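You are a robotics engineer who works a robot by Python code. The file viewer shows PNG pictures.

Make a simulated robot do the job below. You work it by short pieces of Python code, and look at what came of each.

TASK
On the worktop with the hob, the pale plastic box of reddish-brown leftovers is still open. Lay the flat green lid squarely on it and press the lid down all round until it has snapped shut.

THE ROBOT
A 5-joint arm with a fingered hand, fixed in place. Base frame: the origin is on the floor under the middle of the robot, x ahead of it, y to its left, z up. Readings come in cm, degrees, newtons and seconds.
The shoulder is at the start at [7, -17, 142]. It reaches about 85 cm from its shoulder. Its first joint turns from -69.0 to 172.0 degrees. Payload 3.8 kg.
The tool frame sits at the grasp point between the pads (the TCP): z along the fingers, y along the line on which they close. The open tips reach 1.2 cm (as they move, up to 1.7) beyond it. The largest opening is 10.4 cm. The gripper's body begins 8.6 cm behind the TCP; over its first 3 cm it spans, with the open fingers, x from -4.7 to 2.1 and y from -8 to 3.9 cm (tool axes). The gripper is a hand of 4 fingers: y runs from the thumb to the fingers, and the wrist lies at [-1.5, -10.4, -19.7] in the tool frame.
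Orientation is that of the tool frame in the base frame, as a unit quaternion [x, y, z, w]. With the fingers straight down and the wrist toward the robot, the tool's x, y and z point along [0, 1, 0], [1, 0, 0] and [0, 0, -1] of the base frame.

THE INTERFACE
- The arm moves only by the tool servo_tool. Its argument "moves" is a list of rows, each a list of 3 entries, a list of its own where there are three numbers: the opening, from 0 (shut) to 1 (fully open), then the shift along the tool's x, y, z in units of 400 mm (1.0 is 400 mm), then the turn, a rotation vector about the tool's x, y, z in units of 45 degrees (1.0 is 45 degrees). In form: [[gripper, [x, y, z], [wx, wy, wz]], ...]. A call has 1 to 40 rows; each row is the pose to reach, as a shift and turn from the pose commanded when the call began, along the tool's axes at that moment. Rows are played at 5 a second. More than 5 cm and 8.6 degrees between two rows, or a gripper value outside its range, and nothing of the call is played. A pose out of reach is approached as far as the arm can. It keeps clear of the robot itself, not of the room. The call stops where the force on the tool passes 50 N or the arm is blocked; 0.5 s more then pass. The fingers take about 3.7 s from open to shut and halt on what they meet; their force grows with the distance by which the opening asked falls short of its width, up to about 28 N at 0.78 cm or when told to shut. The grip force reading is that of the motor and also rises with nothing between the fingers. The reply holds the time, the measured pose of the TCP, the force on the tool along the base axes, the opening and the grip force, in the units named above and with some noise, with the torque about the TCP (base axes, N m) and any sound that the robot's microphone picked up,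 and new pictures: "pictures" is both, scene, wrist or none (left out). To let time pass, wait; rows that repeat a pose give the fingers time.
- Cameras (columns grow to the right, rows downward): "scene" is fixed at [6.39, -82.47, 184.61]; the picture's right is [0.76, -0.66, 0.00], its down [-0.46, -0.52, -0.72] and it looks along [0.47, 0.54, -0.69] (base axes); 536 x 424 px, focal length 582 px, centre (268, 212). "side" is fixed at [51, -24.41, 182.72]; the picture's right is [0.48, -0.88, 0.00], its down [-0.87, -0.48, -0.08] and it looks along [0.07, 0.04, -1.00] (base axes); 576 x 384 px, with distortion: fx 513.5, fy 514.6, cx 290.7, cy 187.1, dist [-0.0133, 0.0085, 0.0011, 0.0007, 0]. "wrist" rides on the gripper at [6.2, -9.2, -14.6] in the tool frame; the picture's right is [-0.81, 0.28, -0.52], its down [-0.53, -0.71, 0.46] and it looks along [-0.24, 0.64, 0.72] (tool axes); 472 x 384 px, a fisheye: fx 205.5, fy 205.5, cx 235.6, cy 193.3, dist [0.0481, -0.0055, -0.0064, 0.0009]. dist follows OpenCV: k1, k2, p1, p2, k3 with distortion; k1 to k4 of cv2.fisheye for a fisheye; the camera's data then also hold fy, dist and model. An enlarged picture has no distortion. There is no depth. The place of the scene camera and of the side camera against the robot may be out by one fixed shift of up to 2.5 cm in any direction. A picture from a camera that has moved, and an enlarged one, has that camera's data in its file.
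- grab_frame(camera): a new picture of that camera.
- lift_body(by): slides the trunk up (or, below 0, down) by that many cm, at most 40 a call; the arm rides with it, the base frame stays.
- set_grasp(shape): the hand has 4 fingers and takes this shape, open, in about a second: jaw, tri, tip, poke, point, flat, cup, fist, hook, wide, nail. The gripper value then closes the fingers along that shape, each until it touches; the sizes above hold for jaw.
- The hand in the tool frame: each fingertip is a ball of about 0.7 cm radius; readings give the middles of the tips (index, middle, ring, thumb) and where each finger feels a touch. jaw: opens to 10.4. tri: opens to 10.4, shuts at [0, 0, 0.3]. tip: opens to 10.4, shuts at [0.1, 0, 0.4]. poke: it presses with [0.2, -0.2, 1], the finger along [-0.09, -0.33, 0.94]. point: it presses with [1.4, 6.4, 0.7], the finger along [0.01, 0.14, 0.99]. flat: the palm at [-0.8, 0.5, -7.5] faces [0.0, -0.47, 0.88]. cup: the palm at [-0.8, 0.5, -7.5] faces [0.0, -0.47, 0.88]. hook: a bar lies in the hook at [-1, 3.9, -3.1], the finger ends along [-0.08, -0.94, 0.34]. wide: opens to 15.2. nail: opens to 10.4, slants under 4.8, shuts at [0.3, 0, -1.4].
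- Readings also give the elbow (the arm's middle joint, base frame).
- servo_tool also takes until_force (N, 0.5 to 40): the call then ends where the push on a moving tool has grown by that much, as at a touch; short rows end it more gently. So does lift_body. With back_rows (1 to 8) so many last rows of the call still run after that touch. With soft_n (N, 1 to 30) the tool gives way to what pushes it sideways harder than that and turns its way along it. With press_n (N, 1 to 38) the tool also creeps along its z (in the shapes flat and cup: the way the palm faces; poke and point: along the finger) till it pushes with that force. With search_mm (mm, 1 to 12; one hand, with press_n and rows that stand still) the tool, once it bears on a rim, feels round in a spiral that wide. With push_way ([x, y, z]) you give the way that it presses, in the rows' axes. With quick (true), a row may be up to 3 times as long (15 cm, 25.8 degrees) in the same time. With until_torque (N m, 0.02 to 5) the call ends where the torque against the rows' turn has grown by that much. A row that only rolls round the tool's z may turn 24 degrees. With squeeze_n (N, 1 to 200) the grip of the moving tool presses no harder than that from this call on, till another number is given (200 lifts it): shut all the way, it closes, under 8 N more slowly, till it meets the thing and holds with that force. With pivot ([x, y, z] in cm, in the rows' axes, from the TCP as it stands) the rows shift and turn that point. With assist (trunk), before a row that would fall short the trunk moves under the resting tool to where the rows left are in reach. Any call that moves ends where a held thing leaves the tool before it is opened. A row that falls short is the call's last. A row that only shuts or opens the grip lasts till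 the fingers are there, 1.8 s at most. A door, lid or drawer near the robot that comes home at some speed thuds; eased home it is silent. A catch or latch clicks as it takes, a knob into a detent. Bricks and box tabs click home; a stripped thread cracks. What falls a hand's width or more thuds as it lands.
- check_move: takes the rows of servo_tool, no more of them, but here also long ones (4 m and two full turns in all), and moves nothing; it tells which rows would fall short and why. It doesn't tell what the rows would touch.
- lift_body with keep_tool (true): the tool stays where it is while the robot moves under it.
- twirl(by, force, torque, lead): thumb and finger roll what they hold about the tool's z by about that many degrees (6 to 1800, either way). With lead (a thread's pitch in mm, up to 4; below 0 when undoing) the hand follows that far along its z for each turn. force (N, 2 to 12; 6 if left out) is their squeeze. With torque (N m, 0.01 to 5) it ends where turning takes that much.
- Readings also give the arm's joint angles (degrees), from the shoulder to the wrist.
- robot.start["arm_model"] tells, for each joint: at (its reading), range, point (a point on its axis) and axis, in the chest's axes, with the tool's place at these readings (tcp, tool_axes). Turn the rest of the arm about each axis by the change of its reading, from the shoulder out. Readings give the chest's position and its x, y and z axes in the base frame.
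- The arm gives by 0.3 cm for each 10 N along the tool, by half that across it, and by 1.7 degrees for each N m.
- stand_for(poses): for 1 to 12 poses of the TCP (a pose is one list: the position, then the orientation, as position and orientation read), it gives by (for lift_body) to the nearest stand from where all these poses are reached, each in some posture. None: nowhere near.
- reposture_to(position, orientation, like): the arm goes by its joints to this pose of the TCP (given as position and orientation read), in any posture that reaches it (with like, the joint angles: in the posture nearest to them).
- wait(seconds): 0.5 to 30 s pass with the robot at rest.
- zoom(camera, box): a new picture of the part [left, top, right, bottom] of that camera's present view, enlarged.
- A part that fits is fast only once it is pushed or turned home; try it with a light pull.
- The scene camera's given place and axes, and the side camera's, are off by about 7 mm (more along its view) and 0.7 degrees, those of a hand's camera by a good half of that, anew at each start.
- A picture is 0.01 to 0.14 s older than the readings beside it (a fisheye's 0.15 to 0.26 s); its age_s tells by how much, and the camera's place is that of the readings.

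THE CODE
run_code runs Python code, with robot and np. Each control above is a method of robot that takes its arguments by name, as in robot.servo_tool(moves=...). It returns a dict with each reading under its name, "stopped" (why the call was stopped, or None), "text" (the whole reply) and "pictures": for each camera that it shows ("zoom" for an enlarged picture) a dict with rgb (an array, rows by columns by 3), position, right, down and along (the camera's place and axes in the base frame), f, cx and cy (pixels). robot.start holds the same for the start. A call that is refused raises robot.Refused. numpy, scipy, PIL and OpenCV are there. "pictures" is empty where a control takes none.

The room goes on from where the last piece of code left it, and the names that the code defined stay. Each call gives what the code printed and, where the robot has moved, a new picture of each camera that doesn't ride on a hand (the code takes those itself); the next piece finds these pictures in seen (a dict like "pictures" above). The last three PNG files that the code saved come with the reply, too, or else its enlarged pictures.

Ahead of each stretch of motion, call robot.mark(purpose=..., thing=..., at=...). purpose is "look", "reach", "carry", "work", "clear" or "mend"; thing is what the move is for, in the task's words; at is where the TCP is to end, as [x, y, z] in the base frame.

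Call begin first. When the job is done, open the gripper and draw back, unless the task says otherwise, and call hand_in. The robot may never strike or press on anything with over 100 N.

Request:
begin()

```text
The code runs in /workdir/runs/start0.
time_s: 0.0
position: [42.76, -25.46, 109.67]
orientation: [0.707, 0.707, 0.0, 0.0]
force: [0.3, 0.1, 0.5]
torque: [0.0, 0.02, 0.0]
opening: 10.37
gripper_force: 0.1
shape: jaw
fingertips: [[0.59, 5.75, 0.27], [-1.1, 5.87, 0.46], [-2.89, 5.83, 0.02], [-0.01, -5.85, 0.25]]
joint angles: [-53.0, 141.5, 0.0, 134.5, 0.0, -44.5, 141.5]
elbow: [29.9, -38.23, 155.6]
trunk travel left (down, up): [-87.2, 6.8]
chest position: [-0.03, 0.0, 142.09]
chest axes: [[1.0, -0.0002, -0.0001], [0.0002, 1.0, 0.0002], [0.0001, -0.0002, 1.0]]
at 0 s; pictures: scene, side
```

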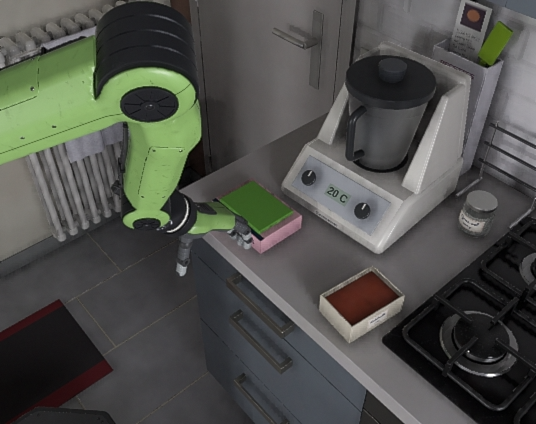

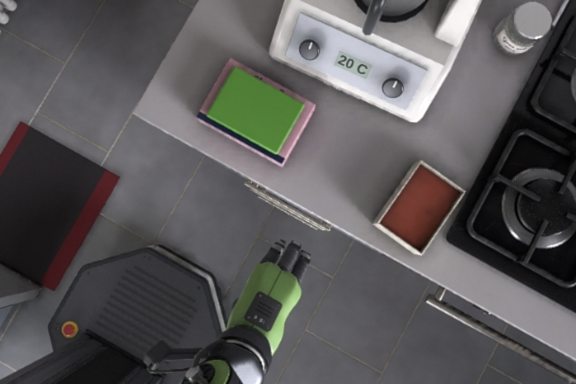

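```python
import numpy as np, cv2
from PIL import Image
print(robot.start.keys())
print(robot.start['arm_model'])
for k,v in robot.start['pictures'].items():
    print(k,{a:b for a,b in v.items() if a!='rgb'})
z1=robot.zoom(camera='side',box=[185,45,329,175])
z2=robot.zoom(camera='scene',box=[205,165,315,265])
z3=robot.zoom(camera='scene',box=[305,250,415,350])
for z in (z1,z2,z3):
    print(z['text']); print({a:b for a,b in z['pictures']['zoom'].items() if a!='rgb'}, z['pictures']['zoom']['rgb'].shape)
```

```text
dict_keys(['stopped', 'text', 'time_s', 'position', 'orientation', 'force', 'torque', 'opening', 'gripper_force', 'shape', 'fingertips', 'joint angles', 'elbow', 'trunk travel left (down, up)', 'chest position', 'chest axes', 'pictures', 'arm_model'])
{'at': [-53.0, 141.53, 0.0, 134.46, 0.0, -44.46, 141.52], 'range': [[-66.0, 170.0], [-23.0, 147.0], [0.0, 0.0], [2.0, 144.0], [0.0, 0.0], [-115.0, 115.0], [-172.0, 172.0]], 'point': [[6.99, -10.01, 0.01], [6.99, -16.93, 0.01], [13.36, -23.26, 4.81], [30.01, -38.05, 13.64], [32.5, -35.41, 4.82], [32.34, -27.02, -12.53], [35.65, -27.02, -16.92]], 'axis': [[0.0, -1.0, 0.0002], [-0.6018, 0.0002, 0.7986], [0.0, 0.0, 0.0], [0.4969, 0.783, 0.3742], [0.0, 0.0, 0.0], [0.4969, 0.783, 0.3742], [0.6018, -0.0001, -0.7987]], 'slides': [False, False, False, False, False, False, False], 'tcp': [42.78, -25.52, -32.26], 'tool_axes': [[-0.0002, 1.0, -0.0003], [1.0, 0.0002, 0.0], [0.0, -0.0003, -1.0]]}
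scene {'position': array([  6.39, -82.47, 184.61]), 'right': array([ 0.7552, -0.6555,  0.    ]), 'down': array([-0.4555, -0.5247, -0.7192]), 'along': array([ 0.4714,  0.5431, -0.6948]), 'f': 582.5, 'cx': 268.0, 'cy': 212.0, 'age_s': 0.109}
wrist {'position': array([ 33.65, -19.29, 124.29]), 'right': array([ 0.2739, -0.8112,  0.5166]), 'down': array([-0.7139, -0.5314, -0.456 ]), 'along': array([ 0.6444, -0.2439, -0.7247]), 'f': 205.5, 'cx': 235.6, 'cy': 193.3, 'fy': 205.5, 'dist': array([ 0.0481, -0.0055, -0.0064,  0.0009]), 'model': 'fisheye', 'age_s': 0.185}
side {'position': array([ 51.  , -24.41, 182.72]), 'right': array([ 0.4838, -0.8752,  0.    ]), 'down': array([-0.8727, -0.4824, -0.0755]), 'along': array([ 0.066 ,  0.0365, -0.9971]), 'f': 513.5, 'cx': 290.7, 'cy': 187.1, 'fy': 514.6, 'dist': array([-0.0133,  0.0085,  0.0011,  0.0007,  0.    ]), 'model': 'radial', 'age_s': 0.123}
2.95 times; it has an f, cx and cy of its own
{'position': array([ 51.  , -24.41, 182.72]), 'right': array([ 0.4838, -0.8752,  0.    ]), 'down': array([-0.8727, -0.4824, -0.0755]), 'along': array([ 0.066 ,  0.0365, -0.9971]), 'f': 1514.7, 'cx': 387.7, 'cy': 419.4, 'age_s': 0.123} (384, 576, 3)
4.24 times; it has an f, cx and cy of its own
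{'position': array([  6.39, -82.47, 184.61]), 'right': array([ 0.7552, -0.6555,  0.    ]), 'down': array([-0.4555, -0.5247, -0.7192]), 'along': array([ 0.4714,  0.5431, -0.6948]), 'f': 2469.7, 'cx': 301.9, 'cy': 199.3, 'age_s': 0.109} (424, 536, 3)
4.24 times; it has an f, cx and cy of its own
{'position': array([  6.39, -82.47, 184.61]), 'right': array([ 0.7552, -0.6555,  0.    ]), 'down': array([-0.4555, -0.5247, -0.7192]), 'along': array([ 0.4714,  0.5431, -0.6948]), 'f': 2469.7, 'cx': -122.1, 'cy': -161.1, 'age_s': 0.109} (424, 536, 3)
at 0 s; pictures: 002_zoom.png, 003_zoom.png, 004_zoom.png
```

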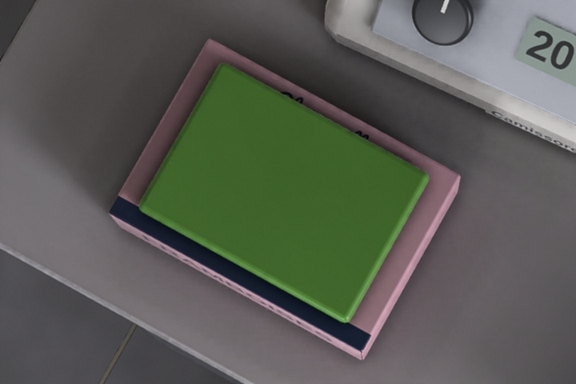

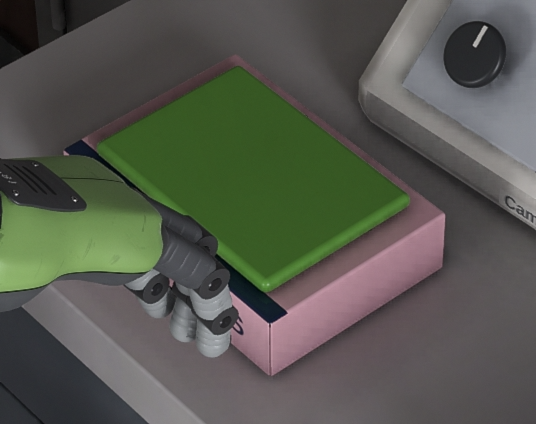

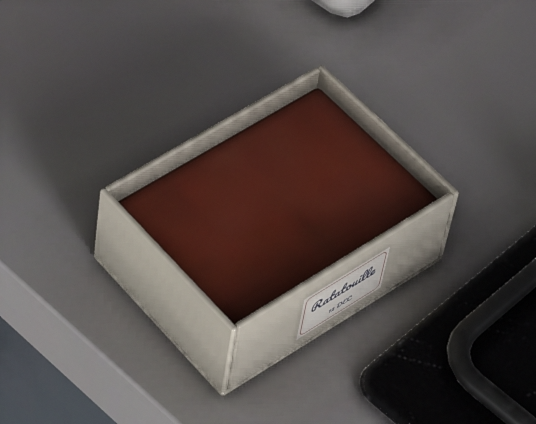

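```python
Z={'lid_side':z1['pictures']['zoom'],'lid_scene':z2['pictures']['zoom'],'box_scene':z3['pictures']['zoom']}
z4=robot.zoom(camera='side',box=[365,150,475,265]); Z['box_side']=z4['pictures']['zoom']
w=robot.grab_frame(camera='wrist'); W0=w['pictures']['wrist']
def save(p,name,s=2):
    im=p['rgb'] if isinstance(p,dict) else p
    Image.fromarray(cv2.resize(im,None,fx=s,fy=s,interpolation=cv2.INTER_CUBIC)).save(name)
save(Z['box_side'],'a.png');save(W0,'b.png')
print({a:b for a,b in Z['box_side'].items() if a!='rgb'})
```

```text
{'position': array([ 51.  , -24.41, 182.72]), 'right': array([ 0.4838, -0.8752,  0.    ]), 'down': array([-0.8727, -0.4824, -0.0755]), 'along': array([ 0.066 ,  0.0365, -0.9971]), 'f': 1716.1, 'cx': -144.5, 'cy': 124.1, 'age_s': 0.123}
at 0 s; pictures: a.png, b.png
```

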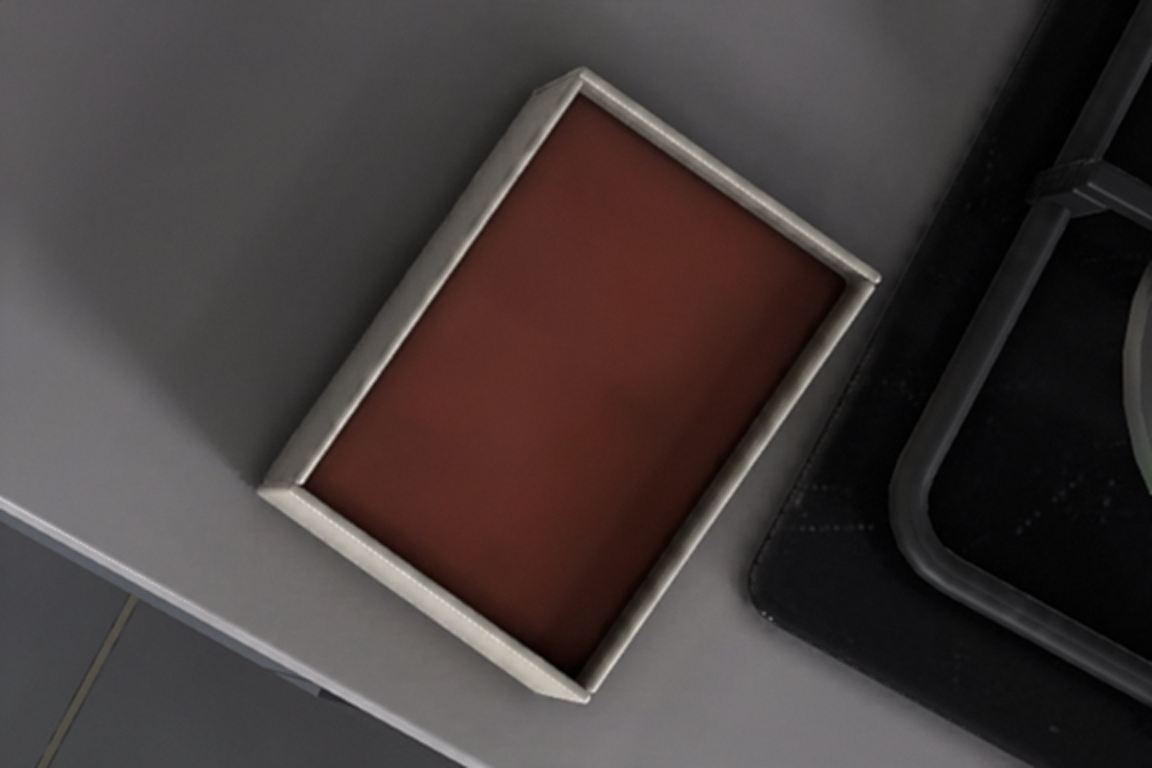

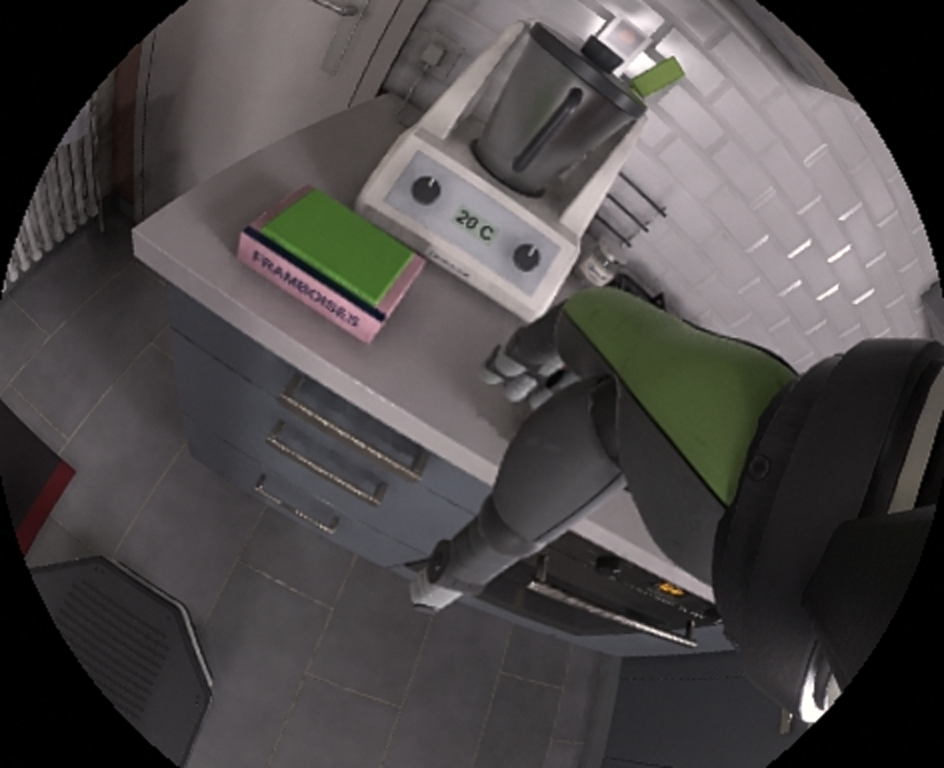

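```python
def ray(p,u,v):
    if p.get('model')=='fisheye':
        K=np.array([[p['f'],0,p['cx']],[0,p['fy'],p['cy']],[0,0,1.]])
        x,y=cv2.fisheye.undistortPoints(np.array([[[u,v]]],float),K,np.array(p['dist'],float))[0,0]
    elif p.get('model')=='radial':
        K=np.array([[p['f'],0,p['cx']],[0,p['fy'],p['cy']],[0,0,1.]])
        x,y=cv2.undistortPoints(np.array([[[u,v]]],float),K,np.array(p['dist'],float))[0,0]
    else:
        x,y=(u-p['cx'])/p['f'],(v-p['cy'])/p['f']
    d=x*np.array(p['right'])+y*np.array(p['down'])+np.array(p['along'])
    return np.array(p['position'],float),d/np.linalg.norm(d)
def proj(p,X):
    X=np.atleast_2d(np.array(X,float))-np.array(p['position'])
    c=np.stack([X@p['right'],X@p['down'],X@p['along']],1)
    K=np.array([[p['f'],0,p['cx']],[0,p.get('fy',p['f']),p['cy']],[0,0,1.]])
    if p.get('model')=='fisheye':
        return cv2.fisheye.projectPoints(c[None],np.zeros(3),np.zeros(3),K,np.array(p['dist'],float))[0][0]
    d=np.array(p['dist'],float) if p.get('model')=='radial' else np.zeros(5)
    return cv2.projectPoints(c,np.zeros(3),np.zeros(3),K,d)[0][:,0]
def tri(*obs):
    A=np.zeros((3,3));b=np.zeros(3);rs=[]
    for p,u,v in obs:
        o,d=ray(p,u,v);M=np.eye(3)-np.outer(d,d);A+=M;b+=M@o;rs.append((o,M))
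    X=np.linalg.solve(A,b)
    return X,[round(float(np.linalg.norm(M@(X-o))),2) for o,M in rs]
def onz(p,u,v,z):
    o,d=ray(p,u,v);return o+d*(z-o[2])/d[2]
np.set_printoptions(precision=2,suppress=True)
ls=[(221,62),(430,176),(348,323),(138,208)]; lc=[(238,65),(411,197),(267,286),(96,146)]
lw=[(314/2,190/2),(418/2,254/2),(376/2,305/2),(260/2,229/2)]
L=[]
for a,b,c in zip(ls,lc,lw):
    X,e=tri((Z['lid_side'],*a),(Z['lid_scene'],*b));L.append(X);print(X,e,proj(W0,X),c, tri((Z['lid_side'],*a),(W0,*c)))
L=np.array(L);print(L.mean(0),[np.linalg.norm(L[i]-L[i-1]) for i in range(4)])
bs=[(583/2,67/2),(882/2,277/2),(589/2,701/2),(292/2,487/2)]; bc=[(321,67),(459,192),(235,329),(101,190)]
B=[]
for a,b in zip(bs,bc):
    X,e=tri((Z['box_side'],*a),(Z['box_scene'],*b));B.append(X);print(X,e)
B=np.array(B);print(B.mean(0),[np.linalg.norm(B[i]-B[i-1]) for i in range(4)])
print('box bottom',tri((Z['box_side'],258/2,491/2),(Z['box_scene'],94,255)),tri((Z['box_side'],537/2,692/2),(Z['box_scene'],225,396)))
print('carton top',tri((Z['lid_side'],209,39),(Z['lid_scene'],236,55)),tri((Z['lid_side'],461,175),(Z['lid_scene'],445,213)),tri((Z['lid_side'],362,351),(Z['lid_scene'],271,323)),tri((Z['lid_side'],109,212),(Z['lid_scene'],64,150)))
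print('carton bottom',tri((Z['lid_side'],362,360),(Z['lid_scene'],272,376)))
```

```text
[70.59 -2.73 95.97] [0.28, 0.28] [[154.65  92.86]] (157.0, 95.0) (array([70.5 , -3.  , 95.87]), [0.47, 0.47])
[ 70.56 -16.7   96.1 ] [0.29, 0.29] [[205.85 125.78]] (209.0, 127.0) (array([ 70.18, -17.02,  96.64]), [0.44, 0.44])
[ 60.73 -16.74  96.22] [0.31, 0.31] [[186.47 150.93]] (188.0, 152.5) (array([ 60.46, -16.87,  96.41]), [0.3, 0.3])
[60.74 -2.79 95.98] [0.31, 0.31] [[126.8  113.01]] (130.0, 114.5) (array([60.63, -3.1 , 96.15]), [0.48, 0.48])
[65.66 -9.74 96.07] [np.float64(9.857014535769826), np.float64(13.970285886897791), np.float64(9.821479963512022), np.float64(13.953966469731567)]
[ 71.7  -38.56  96.21] [0.28, 0.28]
[ 70.61 -47.64  96.45] [0.32, 0.32]
[ 57.65 -46.11  96.54] [0.33, 0.33]
[ 58.7  -37.07  96.44] [0.25, 0.25]
[ 64.67 -42.34  96.41] [np.float64(13.090413653058178), np.float64(9.145250161771642), np.float64(13.056336482478153), np.float64(9.103040075568666)]
box bottom (array([ 58.62, -37.05,  91.65]), [0.29, 0.29]) (array([ 57.63, -46.11,  91.47]), [0.41, 0.41])
carton top (array([71.67, -1.22, 95.11]), [0.3, 0.3]) (array([ 71.64, -18.18,  95.34]), [0.27, 0.27]) (array([ 59.78, -18.16,  95.34]), [0.3, 0.3]) (array([59.78, -1.2 , 95.16]), [0.28, 0.28])
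carton bottom (array([ 59.72, -18.18,  91.48]), [0.35, 0.35])
at 0 s; pictures: none, as the robot has not moved
```

```python
a=robot.zoom(camera='scene',box=[255,195,315,245])['pictures']['zoom']; save(a,'a.png');Z['e1']=a
b=robot.zoom(camera='wrist',box=[115,85,220,175])['pictures']['zoom']; save(b,'b.png');Z['lid_wrist']=b
c=robot.zoom(camera='side',box=[200,58,320,162])['pictures']['zoom']; save(c,'c.png');Z['lid_side2']=c
print({k:v for k,v in b.items() if k!='rgb'})
```

```text
{'position': array([ 33.65, -19.29, 124.29]), 'right': array([ 0.27, -0.81,  0.52]), 'down': array([-0.71, -0.53, -0.46]), 'along': array([ 0.64, -0.24, -0.72]), 'f': 732.9, 'cx': 527.7, 'cy': 505.8, 'age_s': 0.185}
at 0 s; pictures: a.png, b.png, c.png
```

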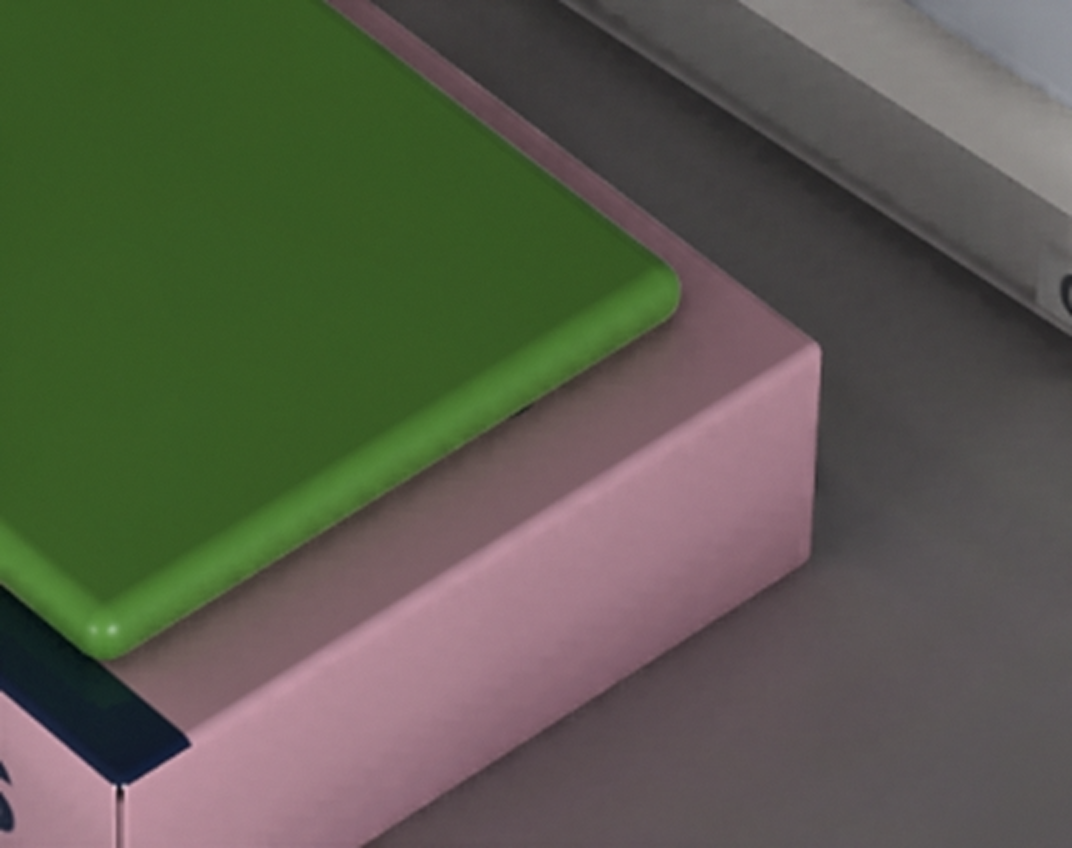

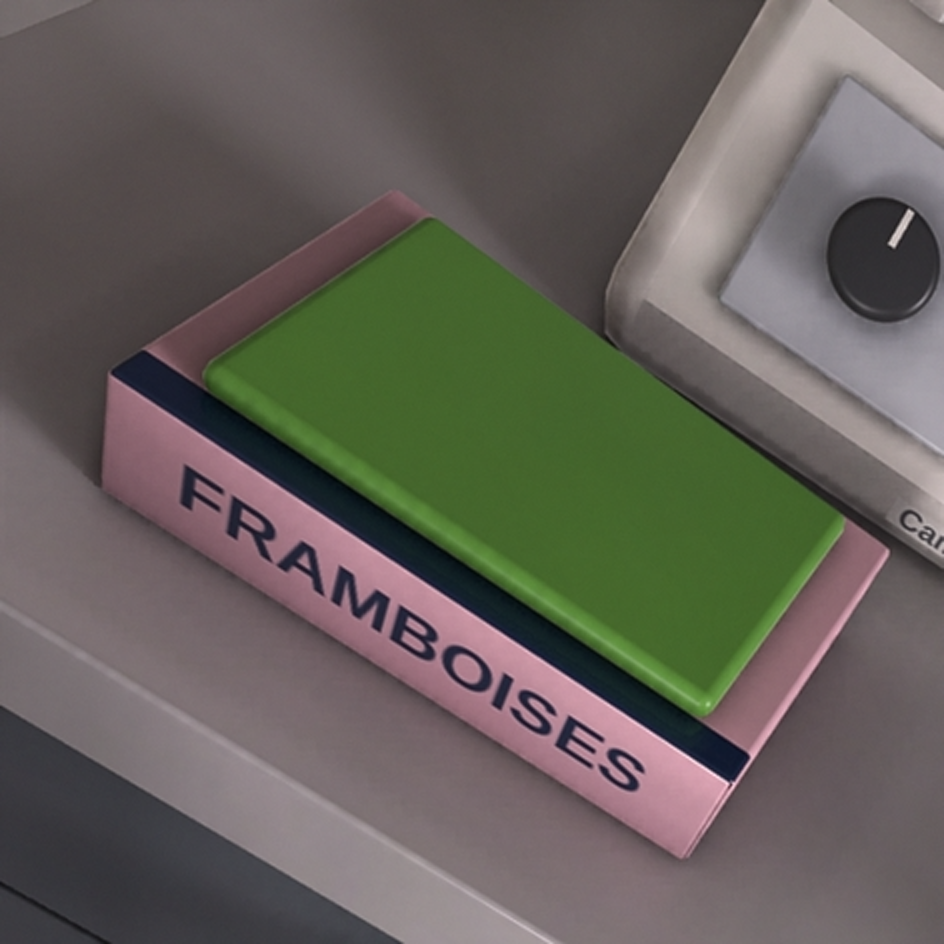

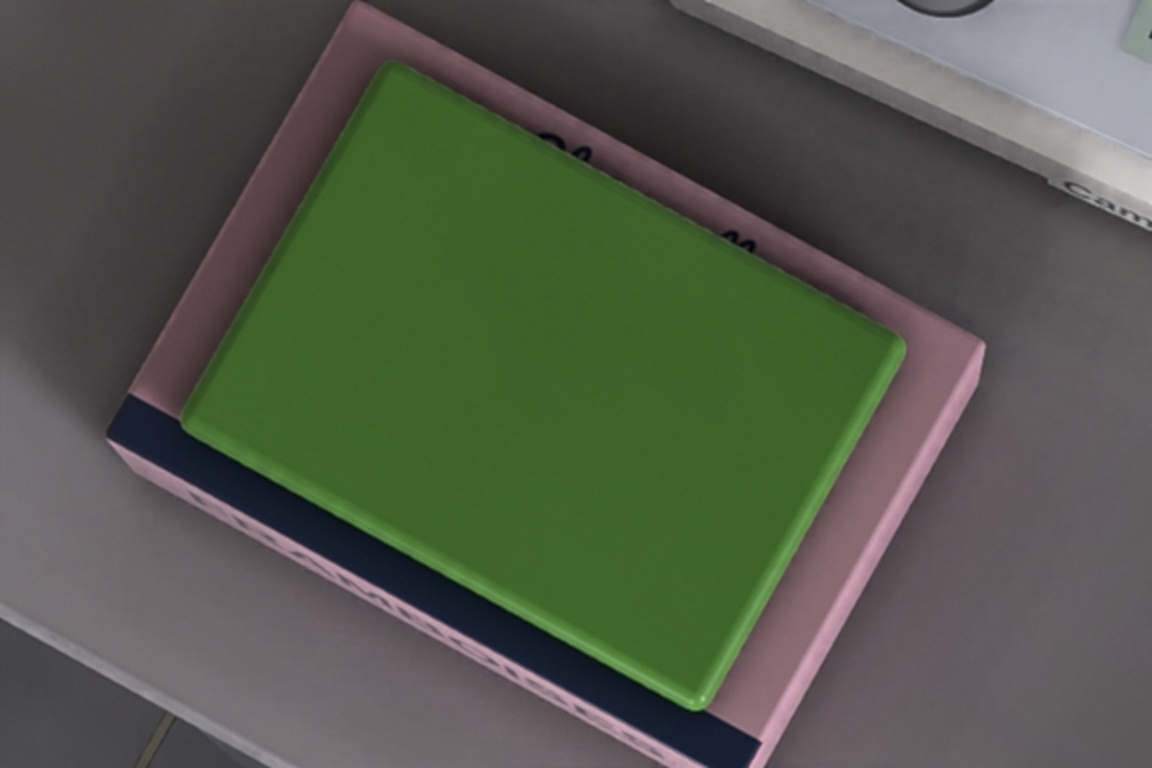

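```python
from scipy.spatial.transform import Rotation as R
from scipy.optimize import least_squares
AM=robot.start['arm_model']
act=[0,1,3,5,6]
def fk(q,h=142.09,full=False):
    T=np.eye(4);pts=[]
    for i in range(7):
        ax=np.array(AM['axis'][i]);p=np.array(AM['point'][i])
        pts.append(T[:3,:3]@p+T[:3,3]+[-0.03,0,h])
        if np.linalg.norm(ax)<.5: continue
        Ri=R.from_rotvec(ax/np.linalg.norm(ax)*np.radians(q[i]-AM['at'][i])).as_matrix()
        Ti=np.eye(4);Ti[:3,:3]=Ri;Ti[:3,3]=p-Ri@p
        T=T@Ti
    P=T[:3,:3]@np.array(AM['tcp'])+T[:3,3]+[-0.03,0,h]
    Rm=T[:3,:3]@np.array(AM['tool_axes']).T
    return (P,Rm,np.array(pts)) if full else (P,Rm)
def Rdown(yaw):
    return R.from_euler('z',yaw,degrees=True).as_matrix()@np.array([[0,1,0],[1,0,0],[0,0,-1.]]).T
lo=np.array([AM['range'][i][0] for i in act]+[142.09-87.2]);hi=np.array([AM['range'][i][1] for i in act]+[142.09+6.8])
def q7(x):
    q=np.zeros(7);q[act]=x[:5];return q
def ik(P,Rm,x0):
    def f(x):
        p,r=fk(q7(x),x[5]);return np.r_[p-P,np.degrees(R.from_matrix(r@Rm.T).as_rotvec())*0.5]
    s=least_squares(f,np.clip(x0,lo+1e-3,hi-1e-3),bounds=(lo,hi));return s.x,np.linalg.norm(s.fun)
x0=np.r_[np.array(robot.start['joint angles'])[act],142.09]
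print(fk(q7(x0)))
for name,P in (('lid',[65.66,-9.74,96.3]),('box',[64.67,-42.34,97])):
    for yaw in (-180,-135,-96.6,-90,-60,-30,-6.6,0,30,60,83.4,90,135):
        x,e=ik(np.array(P),Rdown(yaw),x0)
        st=robot.stand_for(poses=[list(P)+list(R.from_matrix(Rdown(yaw)).as_quat())])
        print(name,yaw,x,round(e,2),st['text'])
```

```text
(array([ 42.73, -25.52, 109.83]), array([[-0.,  1.,  0.],
       [ 1.,  0., -0.],
       [-0.,  0., -1.]]))
lid -180 [-43.69 147.    94.06  58.76 -16.02 117.17] 30.27 by: None
lid -135 [  88.81   -8.53    2.   -115.    148.89  118.23] 11.55 by: None
lid -96.6 [-42.79 111.91 138.9  -59.23 172.   122.91] 41.31 by: None
lid -90 [-43.41 120.01 135.72 -54.92 172.   122.45] 39.5 by: None
lid -60 [-45.17 147.   119.94 -33.28 172.   120.44] 29.85 by: None
lid -30 [-36.43 147.   118.62 -19.84 172.   115.07] 22.11 by: None
lid -6.6 [-27.64 147.   117.85  -9.3  158.07 109.6 ] 19.46 by: None
lid 0 [-25.5  147.   117.44  -6.12 153.58 108.3 ] 19.02 by: None
lid 30 [-18.96 147.   115.01   8.4  132.5  104.56] 19.13 by: None
lid 60 [-18.34 147.   111.92  22.53 107.41 104.67] 21.78 by: None
lid 83.4 [-21.93 147.   108.54  33.94  83.5  106.86] 24.08 by: None
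lid 90 [-23.44 147.   107.39  37.2   76.21 107.67] 24.6 by: None
lid 135 [-34.85 147.    99.    55.65  27.48 112.88] 26.87 by: None
box -180 [-66.   147.    33.86 100.54 -21.7  112.89] 17.34 by: None
box -135 [  51.68   24.05   47.2  -108.98  115.47  133.42] 11.73 by: None
box -96.6 [-51.55 112.44 107.78 -45.24 172.   128.93] 28.95 by: None
box -90 [-54.25 117.93 103.61 -39.76 172.   129.19] 26.77 by: None
box -60 [-64.7  136.37  85.01 -17.69 172.   130.6 ] 15.7 by: None
box -30 [-66.   145.57  74.75  -2.21 170.52 128.12] 4.75 by: None
box -6.6 [-58.99 145.64  71.96  11.01 151.13 122.21] 0.0 by: -20.0
box 0 [-52.99 144.38  70.49  19.52 144.39 117.02] 0.0 by: None
box 30 [-38.95 145.32  57.79  53.06 122.3  100.07] 3.9 by: None
box 60 [-39.31 143.37  60.34  62.39  93.93 103.19] 9.0 by: None
box 83.4 [-45.63 145.48  54.47  75.22  70.94 105.67] 11.27 by: None
box 90 [-48.44 146.67  51.36  79.63  64.31 106.35] 11.55 by: None
box 135 [-66.   147.    36.4   97.57  16.28 114.33] 11.72 by: None
at 0 s; pictures: scene, side
```

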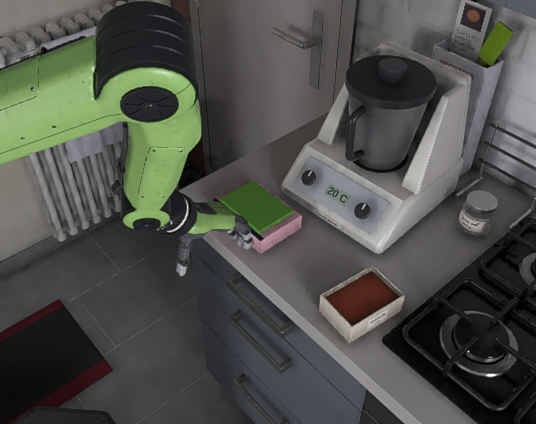

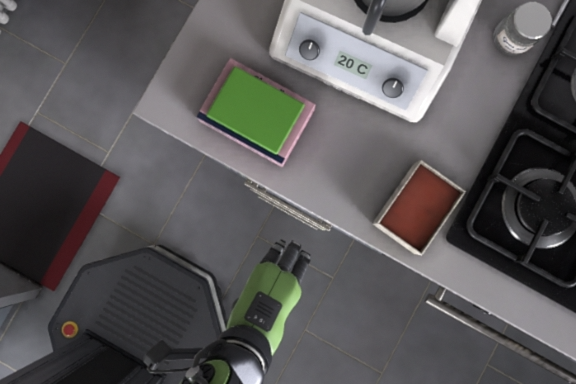

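```python
AX=[np.array(AM['axis'][i])/np.linalg.norm(AM['axis'][i]) for i in act];PT=[np.array(AM['point'][i]) for i in act];AT=np.array(AM['at'])[act]
KK=[np.array([[0,-a[2],a[1]],[a[2],0,-a[0]],[-a[1],a[0],0]]) for a in AX]
TA=np.array(AM['tool_axes']).T;TC=np.array(AM['tcp'])
def FK(x,full=False):
    Rm=np.eye(3);t=np.array([-0.03,0,x[5]]);pts=[]
    for i in range(5):
        pts.append(Rm@PT[i]+t)
        a=np.radians(x[i]-AT[i]);Ri=np.eye(3)+np.sin(a)*KK[i]+(1-np.cos(a))*KK[i]@KK[i]
        t=t+Rm@(PT[i]-Ri@PT[i]);Rm=Rm@Ri
    return (Rm@TC+t,Rm@TA,np.array(pts)) if full else (Rm@TC+t,Rm@TA)
def ik(P,Rm,x0):
    def f(x):
        p,r=FK(x);return np.r_[p-P,(r-Rm).ravel()*20]
    s=least_squares(f,np.clip(x0,lo+1e-3,hi-1e-3),bounds=(lo,hi),max_nfev=60);return s.x,np.linalg.norm(s.fun)
rng=np.random.default_rng(0)
def allik(P,Rm,n=12):
    out=[];best=None
    for k in range(n):
        x,e=ik(np.array(P),Rm,rng.uniform(lo,hi))
        if best is None or e<best[1]:best=(x,e)
        if e<0.1 and not any(np.abs(x-o).max()<2 for o in out): out.append(x)
    return out,best
import time;t=time.time()
print(FK(np.r_[0,0,0,0,0,142.09],True))
for name,P in (('lid',[65.66,-9.74,96.3]),('box',[64.67,-42.34,97])):
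    for yaw in ((-180,-90,0,90) if name=='lid' else (-186.6,-96.6,-6.6,83.4)):
        o,b=allik(P,Rdown(yaw),25)
        print(name,yaw,o,b)
print(time.time()-t)
```

```text
(array([  3.44, -15.45,  57.76]), array([[-0. ,  0.8, -0.6],
       [ 1. , -0. , -0. ],
       [-0. , -0.6, -0.8]]), array([[  6.96, -10.01, 142.1 ],
       [  6.96, -16.93, 142.1 ],
       [  9.93, -16.94, 108.15],
       [  6.98, -16.94,  79.81],
       [  6.98, -16.95,  74.31]]))
lid -180 [] (array([  81.85,   -8.35,    4.75, -115.  , -172.  ,  123.7 ]), np.float64(6.428403937959885))
lid -90 [] (array([  51.72,    0.73,   53.76, -104.47,   88.65,  132.31]), np.float64(18.295205003754663))
lid 0 [array([126.83,  -5.22,   5.05, -94.9 ,   5.23,  76.72])] (array([126.83,  -5.22,   5.05, -94.9 ,   5.23,  76.72]), np.float64(1.8384775612511314e-06))
lid 90 [] (array([  47.86,  -12.67,   63.07, -101.27,  -79.7 ,  130.99]), np.float64(14.720153111744994))
box -186.6 [] (array([  76.87,   21.39,   12.78, -115.  ,  165.07,  125.48]), np.float64(8.850366313283649))
box -96.6 [] (array([  44.18,   27.41,   66.76, -100.91,   76.91,  129.38]), np.float64(9.644862994173518))
box -6.6 [array([118.05,  24.38,  12.34, -92.74, -18.79,  84.62]), array([-58.99, 145.64,  71.96,  11.01, 151.13, 122.21])] (array([118.05,  24.38,  12.34, -92.74, -18.79,  84.62]), np.float64(1.8384775550368845e-06))
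box 83.4 [] (array([-45.88, 145.75,  54.11,  75.17,  71.02, 105.65]), np.float64(11.171528575084906))
3.629504442214966
at 0 s; pictures: none, as the robot has not moved
```

```python
# analytic-ish IK: scan trunk height
S0=np.array([6.96,-16.93]); 
P0,R0,pts0=FK(np.r_[0,0,0,0,0,0.],True)
Wt=R0.T@(pts0[4]-P0); W5t=R0.T@(pts0[3]-P0); at=R0.T@np.array([0,0,-1.])
print(Wt,W5t,at)
e_=pts0[2]-pts0[1]; f_=pts0[3]-pts0[2]
def ik_all(P,Rm,lim=True):
    W=P+Rm@W5t; a=Rm@at
    hs=np.arange(54.9,148.9,0.25)
    d=W-np.c_[np.full(len(hs),S0[0]),np.full(len(hs),S0[1]),hs]
    r=np.linalg.norm(d,axis=1)
    l1=np.hypot(e_[0],e_[2]);l2=np.hypot(f_[0],f_[2]);a1=np.arctan2(e_[0],-e_[2]);a2=np.arctan2(f_[0],-f_[2])
    c=(r**2-l1**2-l2**2)/(2*l1*l2)
    sols=[]
    with np.errstate(invalid='ignore'):
      for sg in (1,-1):
        q4=sg*np.arccos(c)+a1-a2
        X=l1*np.sin(a1)+l2*np.sin(a2+q4); D=l1*np.cos(a1)+l2*np.cos(a2+q4)
        s2=-d[:,1]/D
        for br in (0,1):
            q2=np.arcsin(s2) if br==0 else np.pi-np.arcsin(s2)
            q1=np.arctan2(d[:,0],-d[:,2])-np.arctan2(X,D*np.cos(q2))
            q1=(q1+np.pi*0.75)%(2*np.pi)-np.pi*0.75
            ex=np.c_[np.cos(q1),0*q1,np.sin(q1)]
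            u=np.c_[np.cos(q2)*np.sin(q1),-np.sin(q2),-np.cos(q2)*np.cos(q1)]
            n=np.cross(ex,u)
            g=n@a
            for i in np.where(g[:-1]*g[1:]<0)[0]:
                w=g[i]/(g[i]-g[i+1]);I=lambda v:v[i]*(1-w)+v[i+1]*w
                if abs(q1[i]-q1[i+1])>1: continue
                q6=np.arctan2(I(ex)@a,I(u)@a)-I(q4);q6=(q6+np.pi)%(2*np.pi)-np.pi
                x=np.r_[np.degrees([I(q1),I(q2),I(q4),q6]),0,I(hs)]
                if lim and (np.any(x<lo) or np.any(x>hi)): continue
                p,r_=FK(x); x[4]=np.degrees(R.from_matrix(r_.T@Rm).as_rotvec()@at)
                if lim and abs(x[4])>172: continue
                sols.append(x)
    return sols
print(ik_all(np.array([64.67,-42.34,97]),Rdown(-6.6)), ik_all(np.array([65.66,-9.74,96.3]),Rdown(0)))
def Rg(yaw,phi=0,psi=0): return Rdown(yaw)@R.from_euler('y',phi,degrees=True).as_matrix()@R.from_euler('x',psi,degrees=True).as_matrix()
LC=np.array([65.66,-9.74,96.3]);BC=np.array([64.67,-42.34,97.])
def sym(s):
    a=any(x[1]>90 for x in s);b=any(x[1]<=90 for x in s)
    return '#' if a and b else 'U' if a else 'd' if b else '.'
for name,P,yaws in (('lid',LC,(0,90,-90,180)),('box',BC,(-6.6,83.4,-96.6,173.4))):
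    for yaw in yaws:
        print(name,yaw,' phi -80..80')
        for psi in range(-20,46,5):
            print('%4d '%psi+''.join(sym(ik_all(P,Rg(yaw,phi,psi))) for phi in range(-80,81,2)))
```

```text
.....................................
  20 .................................................................................
  25 dddddddddddddd...................................................................
  30 ddddddddddddddd................ddd...............................................
  35 ..........d....dddddddddd...............dd.......................................
  40 .................................................................................
  45 .................................................................................
lid -90  phi -80..80
 -20 .................................................................................
 -15 .................................................................................
 -10 .................................................................................
  -5 .................................................................................
   0 .................................................................................
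   5 .................................................................................
  10 .................................................................................
  15 .................................................................................
  20 .................................................................................
  25 .................................................................................
  30 .................................................................................
  35 .................................................................................
  40 .................................................dddddddddddddddddddddddddddddddd
  45 .................................................................................
lid 180  phi -80..80
 -20 .................................................................................
 -15 .................................................................................
 -10 .................................................................................
  -5 .................................................................................
   0 .................................................................................
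   5 .................................................................................
  10 .................................................................................
  15 .................................................................................
  20 .........................................d.......................................
  25 .................................................................................
  30 .................................................................................
  35 .................................................................................
  40 .................................................................................
  45 .................................................................................
box -6.6  phi -80..80
 -20 ....................dddddddddd########UUUUUUUUUUUUU..............................
 -15 .......................dddddddddd######U#UUUUUUUUU...............................
 -10 .........................dddddddddd#####UUUUUUUUU................................
  -5 ..........................ddddddddddd###U#UUUUUUU................................
   0 ............................ddddddddddd#U#UUUUUU.................................
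   5 .............................ddddddddddd.#UUUUU..................................
  10 ..............................dddddddddd.d..U....................................
  15 ...............................ddddddddd.........................................
  20 .................................dddddddd........................................
  25 ...................................dddd..........................................
  30 .................................................................................
  35 .................................................................................
  40 .................................................................................
  45 .................................................................................
box 83.4  phi -80..80
 -20 .................................................................................
 -15 .................................................................................
 -10 .................................................................................
  -5 .................................................................................
   0 .................................................................................
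   5 .................................................................................
  10 .................................................................................
  15 .................................................................................
  20 .................................................................................
  25 .......UUUUUUUUUUUUUUUUUUU.......................................................
  30 .UUUUUUUUUUUUUUUUUUUUUUU.........................................................
  35 UUUUUUUUUUUUU#UUUUUU....d..ddddd..d.d............................................
  40 #UU############ddddddddddddddddddddddddd.........................................
  45 ########ddddddddddddddddd......ddddddd...........................................
box -96.6  phi -80..80
 -20 .................................................................................
 -15 .................................................................................
 -10 .................................................................................
  -5 .................................................................................
   0 .................................................................................
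   5 .................................................................................
  10 ....................................................................dddddd.......
  15 ....................................................ddddddddddddddddddddddddddd##
  20 .............................................dddddd..........dddddddddd##########
  25 ..........................................dddd..............ddddd################
  30 ........................................dddd............ddddd####################
  35 ........................................dddddddddddddddd############UUUUUUUUUUUUU
  40 ...........................................d....d.d.UUUUUUUU#U#UUUUUUUUUUUUUUUUUU
  45 ...............................................UUUUUUUUUUUUUUUUUUUUUUUUUUUUUUU...
box 173.4  phi -80..80
 -20 .................................................................................
 -15 .................................................................................
 -10 .................................................................................
  -5 .................................................................................
   0 .................................................................................
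   5 .................................................................................
  10 .................................................................................
  15 .................................................................................
  20 .................................................................................
  25 .................................................................................
  30 .......................................d..dd.....................................
  35 .....................................d.......d...................................
  40 .................................................................................
  45 ....................................d............................................
at 0 s; pictures: none, as the robot has not moved
```

```python
for name,P,yaws in (('lid',LC,(0,90)),):
    for yaw in yaws:
        print(name,yaw,' phi -80..80')
        for psi in range(-20,46,5):
            print('%4d '%psi+''.join(sym(ik_all(P,Rg(yaw,phi,psi))) for phi in range(-80,81,2)))
for name,P in (('lid',LC),('mid',np.array([63,-27.5,92.5])),('box',BC)):
  for psi in (0,10):
    print(name,'psi',psi,'yaw -100..100 step 4')
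    for phi in range(-50,51,10):
        print('%4d '%phi+''.join(sym(ik_all(P,Rg(yaw,phi,psi))) for yaw in range(-100,101,4)))
```

```text
lid 0  phi -80..80
 -20 ..........................................dddd...................................
 -15 ..........................................ddd....................................
 -10 .........................................dddd....................................
  -5 .........................................d.d.....................................
   0 ........................................dd.d.....................................
   5 .................................................................................
  10 .................................................................................
  15 ........................................d.d......................................
  20 ........................................d.d......................................
  25 ........................................d........................................
  30 ........................................dd.......................................
  35 ........................................d........................................
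  40 .................................................................................
  45 .................................................................................
lid 90  phi -80..80
 -20 .................................................................................
 -15 .................................................................................
 -10 .................................................................................
  -5 .................................................................................
   0 .................................................................................
   5 .................................................................................
  10 .................................................................................
  15 .................................................................................
  20 .................................................................................
  25 dddddddddddddd...................................................................
  30 ddddddddddddddd................ddd...............................................
  35 ..........d....dddddddddd...............dd.......................................
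  40 .................................................................................
  45 .................................................................................
lid psi 0 yaw -100..100 step 4
 -50 ......................................dd...........
 -40 ....................................ddd............
 -30 ..................................ddd..............
 -20 ................................d.d................
 -10 .............................d.d...................
   0 .........................d.d.......................
  10 ......................d............................
  20 ...................................................
  30 .................dd................................
  40 ................d..................................
  50 ..............d....................................
lid psi 10 yaw -100..100 step 4
 -50 ........................................ddd........
 -40 .......................................d.d.........
 -30 .....................................d.d...........
 -20 ..................................d..d.............
 -10 ..............................d..d.................
   0 ...................................................
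  10 ...................................................
  20 ..................d................................
  30 ..............dd...................................
  40 .............d.....................................
  50 ............d......................................
mid psi 0 yaw -100..100 step 4
 -50 ..................................dd...............
 -40 ................................ddd................
 -30 ..............................d.d..................
 -20 ...........................dd.d....................
 -10 ........................d..d.......................
   0 ....................d...d..........................
  10 ................dd...dd............................
  20 .............dd...dd...............................
  30 ...........ddd.dd..................................
  40 ..........dd.dd....................................
  50 .........dddd.UUU..................................
mid psi 10 yaw -100..100 step 4
 -50 .....................................dd............
 -40 ...................................d.d.............
 -30 .................................d..d..............
 -20 .............................d...d.................
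 -10 ........................dd.........................
   0 ...................d.....d.........................
  10 ..............d.....d..............................
  20 ..........dd....d..................................
  30 ........dd...d.....................................
  40 .......dd..d.......................................
  50 ......ddddd.UU.....................................
box psi 0 yaw -100..100 step 4
 -50 .............................dddd##UUUU............
 -40 ............................dddd##UUUU.............
 -30 .........................dddddd##UUUU..............
 -20 ......................ddddddd##UUUU................
 -10 ..................ddddddddd#UUUU...................
   0 ..............dddddddddU#UUU.......................
  10 ...........dddddddd#UUUUU..........................
  20 ........ddddddd#d..UUU.............................
  30 ......dddddd###....................................
  40 .....ddddd###UU..U.................................
  50 ....dddd####UUUU...................................
box psi 10 yaw -100..100 step 4
 -50 ................................dddd##UUUU.........
 -40 ..............................dddddd##UUUU.........
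 -30 ...........................dddddddd.UUUU...........
 -20 ........................dddddddd.d.................
 -10 ...................ddddddddd.d.....................
   0 .............ddddddddddd...........................
  10 ........ddddddddddd.UUUU...........................
  20 ....dddddddddd#.d..................................
  30 ...ddddddd##U#U..U.................................
  40 ..ddddd###U#UUUU...................................
  50 .dddd####UUUUU.....................................
at 0 s; pictures: none, as the robot has not moved
```

```python
def ik5(P,h,x0,yaw=None,phi=None,psi=0):
    # fixed trunk height; one of yaw/phi is left free
    def mk(v): return Rg(v if yaw is None else yaw, v if phi is None else phi, psi)
    def f(y):
        p,r=FK(np.r_[y[:5],h]);return np.r_[p-P,(r-mk(y[5])).ravel()*20]
    s=least_squares(f,np.r_[np.clip(x0[:5],lo[:5]+.01,hi[:5]-.01),0.],bounds=(np.r_[lo[:5],-120],np.r_[hi[:5],120]))
    return np.r_[s.x[:5],h],s.x[5],np.linalg.norm(s.fun)
xd=np.array([40,10,70,-70,0,130.])
for psi in (0,-8):
  for h in (148,142.09,135,130,125,120,115,110,105,100,95,90):
    x,phi,e=ik5(BC,h,xd,yaw=-6.6,psi=psi)
    x2,yw,e2=ik5(LC,h,xd,phi=phi,psi=psi)
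    print(psi,h,'box',x[:5],'phi %.1f e %.2f'%(phi,e),'elbow',FK(x,True)[2][2],'| lid',x2[:5],'yaw %.1f e %.2f'%(yw,e2),FK(x2,True)[2][2])
# surroundings
sd=robot.start['pictures']['side'];sc=robot.start['pictures']['scene']
for n,uv,z in (('counter corner',(134,113),91.5),('counter edge',(576,357),91.5),('mixer FL',(271,55),93),('mixer FR',(416,123),93),('hob corner',(448,240),92),('knob L',(309,49),102),('handle',(369,31),112)):
    print(n,onz(sd,*uv,z))
print(tri((sd,309,49),(sc,309,178)),tri((sd,369,31),(sc,352,120)),tri((sd,300,14),(sc,312,155)))
```

```text
0 148 box [ 37.39  19.36  39.49 -39.89  -6.58] phi -19.3 e 0.00 elbow [ 28.78 -28.19 124.37] | lid [ 29.33  -6.37  57.08 -45.79 -38.67] yaw 33.2 e 0.00 [ 26.08 -13.17 120.05]
0 142.09 box [ 34.18  20.85  56.63 -53.84  -6.56] phi -21.2 e 0.00 elbow [ 27.24 -29.02 117.52] | lid [ 28.06  -7.1   70.71 -57.48 -42.15] yaw 36.0 e 0.00 [ 25.43 -12.74 113.76]
0 135 box [ 34.93  22.41  68.99 -66.71  -7.96] phi -23.2 e 0.00 elbow [ 27.37 -29.88 110.98] | lid [ 29.57  -7.9   82.17 -69.68 -45.51] yaw 38.9 e 0.00 [ 26.15 -12.27 107.23]
0 130 box [ 37.28  23.3   74.84 -74.58  -9.55] phi -24.3 e 0.00 elbow [ 28.22 -30.37 107.  ] | lid [ 32.2   -8.36  87.99 -77.65 -47.21] yaw 40.7 e 0.00 [ 27.38 -12.   103.17]
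0 125 box [ 40.84  24.    78.83 -81.71 -11.5 ] phi -25.2 e 0.00 elbow [ 29.49 -30.75 103.49] | lid [ 36.    -8.72  92.13 -85.21 -48.17] yaw 42.0 e 0.00 [ 29.1  -11.79  99.61]
0 120 box [ 45.47  24.48  81.13 -88.16 -13.68] phi -25.6 e 0.00 elbow [ 31.08 -31.01 100.46] | lid [ 40.89  -8.93  94.61 -92.37 -48.2 ] yaw 42.7 e 0.00 [ 31.17 -11.66  96.6 ]
0 115 box [ 51.1   24.75  81.73 -93.91 -15.94] phi -25.4 e 0.00 elbow [ 32.82 -31.15  97.96] | lid [ 46.78  -8.98  95.35 -99.01 -47.14] yaw 42.6 e 0.00 [ 33.44 -11.63  94.21]
0 110 box [ 57.65  24.82  80.57 -98.9  -18.08] phi -24.5 e 0.00 elbow [ 34.59 -31.19  96.04] | lid [  53.55   -8.87   94.22 -104.96  -44.82] yaw 41.6 e 0.00 [ 35.71 -11.7   92.47]
0 105 box [  65.09   24.7    77.45 -102.98  -19.92] phi -22.9 e 0.00 elbow [ 36.19 -31.12  94.72] | lid [  61.07   -8.6    91.1  -110.    -41.12] yaw 39.3 e 0.00 [ 37.78 -11.86  91.37]
0 100 box [  73.42   24.45   72.1  -105.93  -21.24] phi -20.3 e 0.00 elbow [ 37.43 -30.98  94.05] | lid [  69.2    -8.16   85.88 -113.88  -35.87] yaw 35.6 e 0.00 [ 39.44 -12.11  90.86]
0 95 box [  82.81   24.09   63.96 -107.41  -21.86] phi -16.7 e 0.00 elbow [ 38.09 -30.79  94.08] | lid [  78.09   -7.55   77.2  -115.    -28.78] yaw 30.0 e 0.60 [ 40.51 -12.47  90.98]
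0 90 box [  93.83   23.73   51.65 -106.62  -21.57] phi -11.8 e 0.00 elbow [ 37.78 -30.59  95.06] | lid [  88.02   -6.79   65.74 -115.    -19.5 ] yaw 22.2 e 0.90 [ 40.76 -12.92  91.82]
-8 148 box [ 30.66  19.97  47.43 -33.4   -5.27] phi -20.9 e 0.00 elbow [ 25.79 -28.53 122.08] | lid [ 24.59  -6.45  61.42 -37.77 -36.14] yaw 27.5 e 0.00 [ 23.7  -13.12 118.57]
-8 142.09 box [ 28.11  21.7   63.02 -46.48  -5.38] phi -22.9 e 0.00 elbow [ 24.45 -29.49 115.68] | lid [ 23.39  -7.25  74.8  -49.34 -39.61] yaw 29.9 e 0.00 [ 23.06 -12.65 112.36]
-8 135 box [ 28.89  23.47  75.28 -59.27  -6.96] phi -25.4 e 0.00 elbow [ 24.61 -30.46 109.18] | lid [ 24.73  -8.16  86.51 -61.56 -43.55] yaw 32.9 e 0.00 [ 23.72 -12.12 105.73]
-8 130 box [ 31.15  24.46  81.38 -67.27  -8.8 ] phi -27.1 e 0.00 elbow [ 25.49 -31.   105.1 ] | lid [ 27.17  -8.72  92.71 -69.58 -45.93] yaw 34.9 e 0.00 [ 24.93 -11.79 101.51]
-8 125 box [ 34.59  25.21  85.81 -74.64 -11.1 ] phi -28.6 e 0.00 elbow [ 26.85 -31.4  101.41] | lid [ 30.75  -9.17  97.4  -77.27 -47.72] yaw 36.6 e 0.00 [ 26.66 -11.53  97.72]
-8 120 box [ 39.11  25.68  88.67 -81.42 -13.74] phi -29.8 e 0.00 elbow [ 28.57 -31.65  98.14] | lid [ 35.41  -9.46 100.59 -84.66 -48.72] yaw 37.9 e 0.00 [ 28.79 -11.35  94.44]
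-8 115 box [ 44.61  25.88  90.   -87.59 -16.52] phi -30.4 e 0.00 elbow [ 30.53 -31.76  95.36] | lid [ 41.11  -9.58 102.21 -91.68 -48.72] yaw 38.7 e 0.00 [ 31.22 -11.29  91.74]
-8 110 box [ 51.04  25.83  89.72 -93.12 -19.25] phi -30.2 e 0.00 elbow [ 32.59 -31.73  93.11] | lid [ 47.74  -9.5  102.12 -98.18 -47.55] yaw 38.7 e 0.00 [ 33.74 -11.33  89.69]
-8 105 box [ 58.31  25.56  87.7  -97.89 -21.67] phi -29.3 e 0.00 elbow [ 34.59 -31.59  91.45] | lid [  55.16   -9.25  100.17 -103.96  -45.1 ] yaw 37.8 e 0.00 [ 36.17 -11.47  88.31]
-8 100 box [  66.38   25.13   83.74 -101.76  -23.54] phi -27.4 e 0.00 elbow [ 36.32 -31.35  90.42] | lid [  63.23   -8.84   96.23 -108.77  -41.27] yaw 35.8 e 0.00 [ 38.26 -11.71  87.55]
-8 95 box [  75.26   24.57   77.55 -104.49  -24.65] phi -24.4 e 0.00 elbow [ 37.58 -31.05  90.03] | lid [  71.81   -8.29   90.19 -112.34  -35.97] yaw 32.4 e 0.00 [ 39.81 -12.04  87.35]
-8 90 box [  85.06   23.95   68.61 -105.71  -24.81] phi -20.2 e 0.00 elbow [ 38.13 -30.72  90.31] | lid [  80.84   -7.61   81.92 -114.43  -29.1 ] yaw 27.6 e 0.00 [ 40.66 -12.44  87.59]
counter corner [55.07 10.17 91.5 ]
counter edge [ 55.18 -78.87  91.5 ]
mixer FL [75.94 -6.59 93.  ]
mixer FR [ 77.62 -35.04  93.  ]
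hob corner [ 62.25 -49.8   92.  ]
knob L [ 77.27 -13.25 102.  ]
handle [ 80.42 -20.81 112.  ]
(array([ 78.56, -12.99,  98.8 ]), [0.3, 0.3]) (array([ 78.67, -21.96, 118.95]), [1.33, 1.33]) (array([ 82.48,  -9.34, 101.11]), [0.57, 0.57])
at 0 s; pictures: none, as the robot has not moved
```

```python
st=robot.start
def pose(r): return np.array(r['position'],float),R.from_quat(r['orientation']).as_matrix()
def tips(r):
    p,Rm=pose(r);return p+np.array(r['fingertips'])@Rm.T
def over(p,pts=None,circ=None,polys=None,s=2,off=np.zeros(3)):
    im=cv2.resize(p['rgb'],None,fx=s,fy=s,interpolation=cv2.INTER_CUBIC).copy()
    T=lambda X:((proj(p,np.array(X)+off)+.5)*s-.5)
    if circ is not None:
        for X in circ:
            u=T(X)[0];r_=0.7*p['f']*s/((X-p['position'])@p['along'])
            cv2.circle(im,tuple(np.round(u*16).astype(int)),int(r_*16),(255,0,0),1,cv2.LINE_AA,4)
    if pts is not None:
        for u in T(pts): cv2.drawMarker(im,tuple(np.round(u).astype(int)),(255,255,0),cv2.MARKER_CROSS,10,1)
    for P in (polys or []):
        P=np.array(P);Q=np.concatenate([np.linspace(P[i-1],P[i],12) for i in range(len(P))])
        cv2.polylines(im,[np.round(T(Q)*16).astype(np.int32)],True,(0,255,255),1,cv2.LINE_AA,4)
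    return im
T0=tips(st);print(T0,proj(sc,T0),proj(sd,T0),proj(W0,T0))
a=robot.zoom(camera='scene',box=[165,205,265,285])['pictures']['zoom'];Z['h0_scene']=a
b=robot.zoom(camera='side',box=[240,228,336,292])['pictures']['zoom'];Z['h0_side']=b
c=robot.zoom(camera='wrist',box=[170,160,320,320])['pictures']['zoom'];Z['h0_wrist']=c
for p,n in ((a,'a'),(b,'b'),(c,'c')): Image.fromarray(over(p,circ=T0)).save(n+'.png')
```

```text
[[ 48.51 -24.87 109.4 ]
 [ 48.63 -26.56 109.21]
 [ 48.59 -28.35 109.65]
 [ 36.91 -25.47 109.42]] [[234.49 238.38]
 [241.05 244.06]
 [247.28 248.16]
 [182.55 273.28]] [[285.06 243.07]
 [295.87 248.08]
 [306.86 254.64]
 [248.81 317.96]] [[244.15 185.24]
 [255.86 193.72]
 [270.8  200.78]
 [212.15 295.5 ]]
at 0 s; pictures: a.png, b.png, c.png
```

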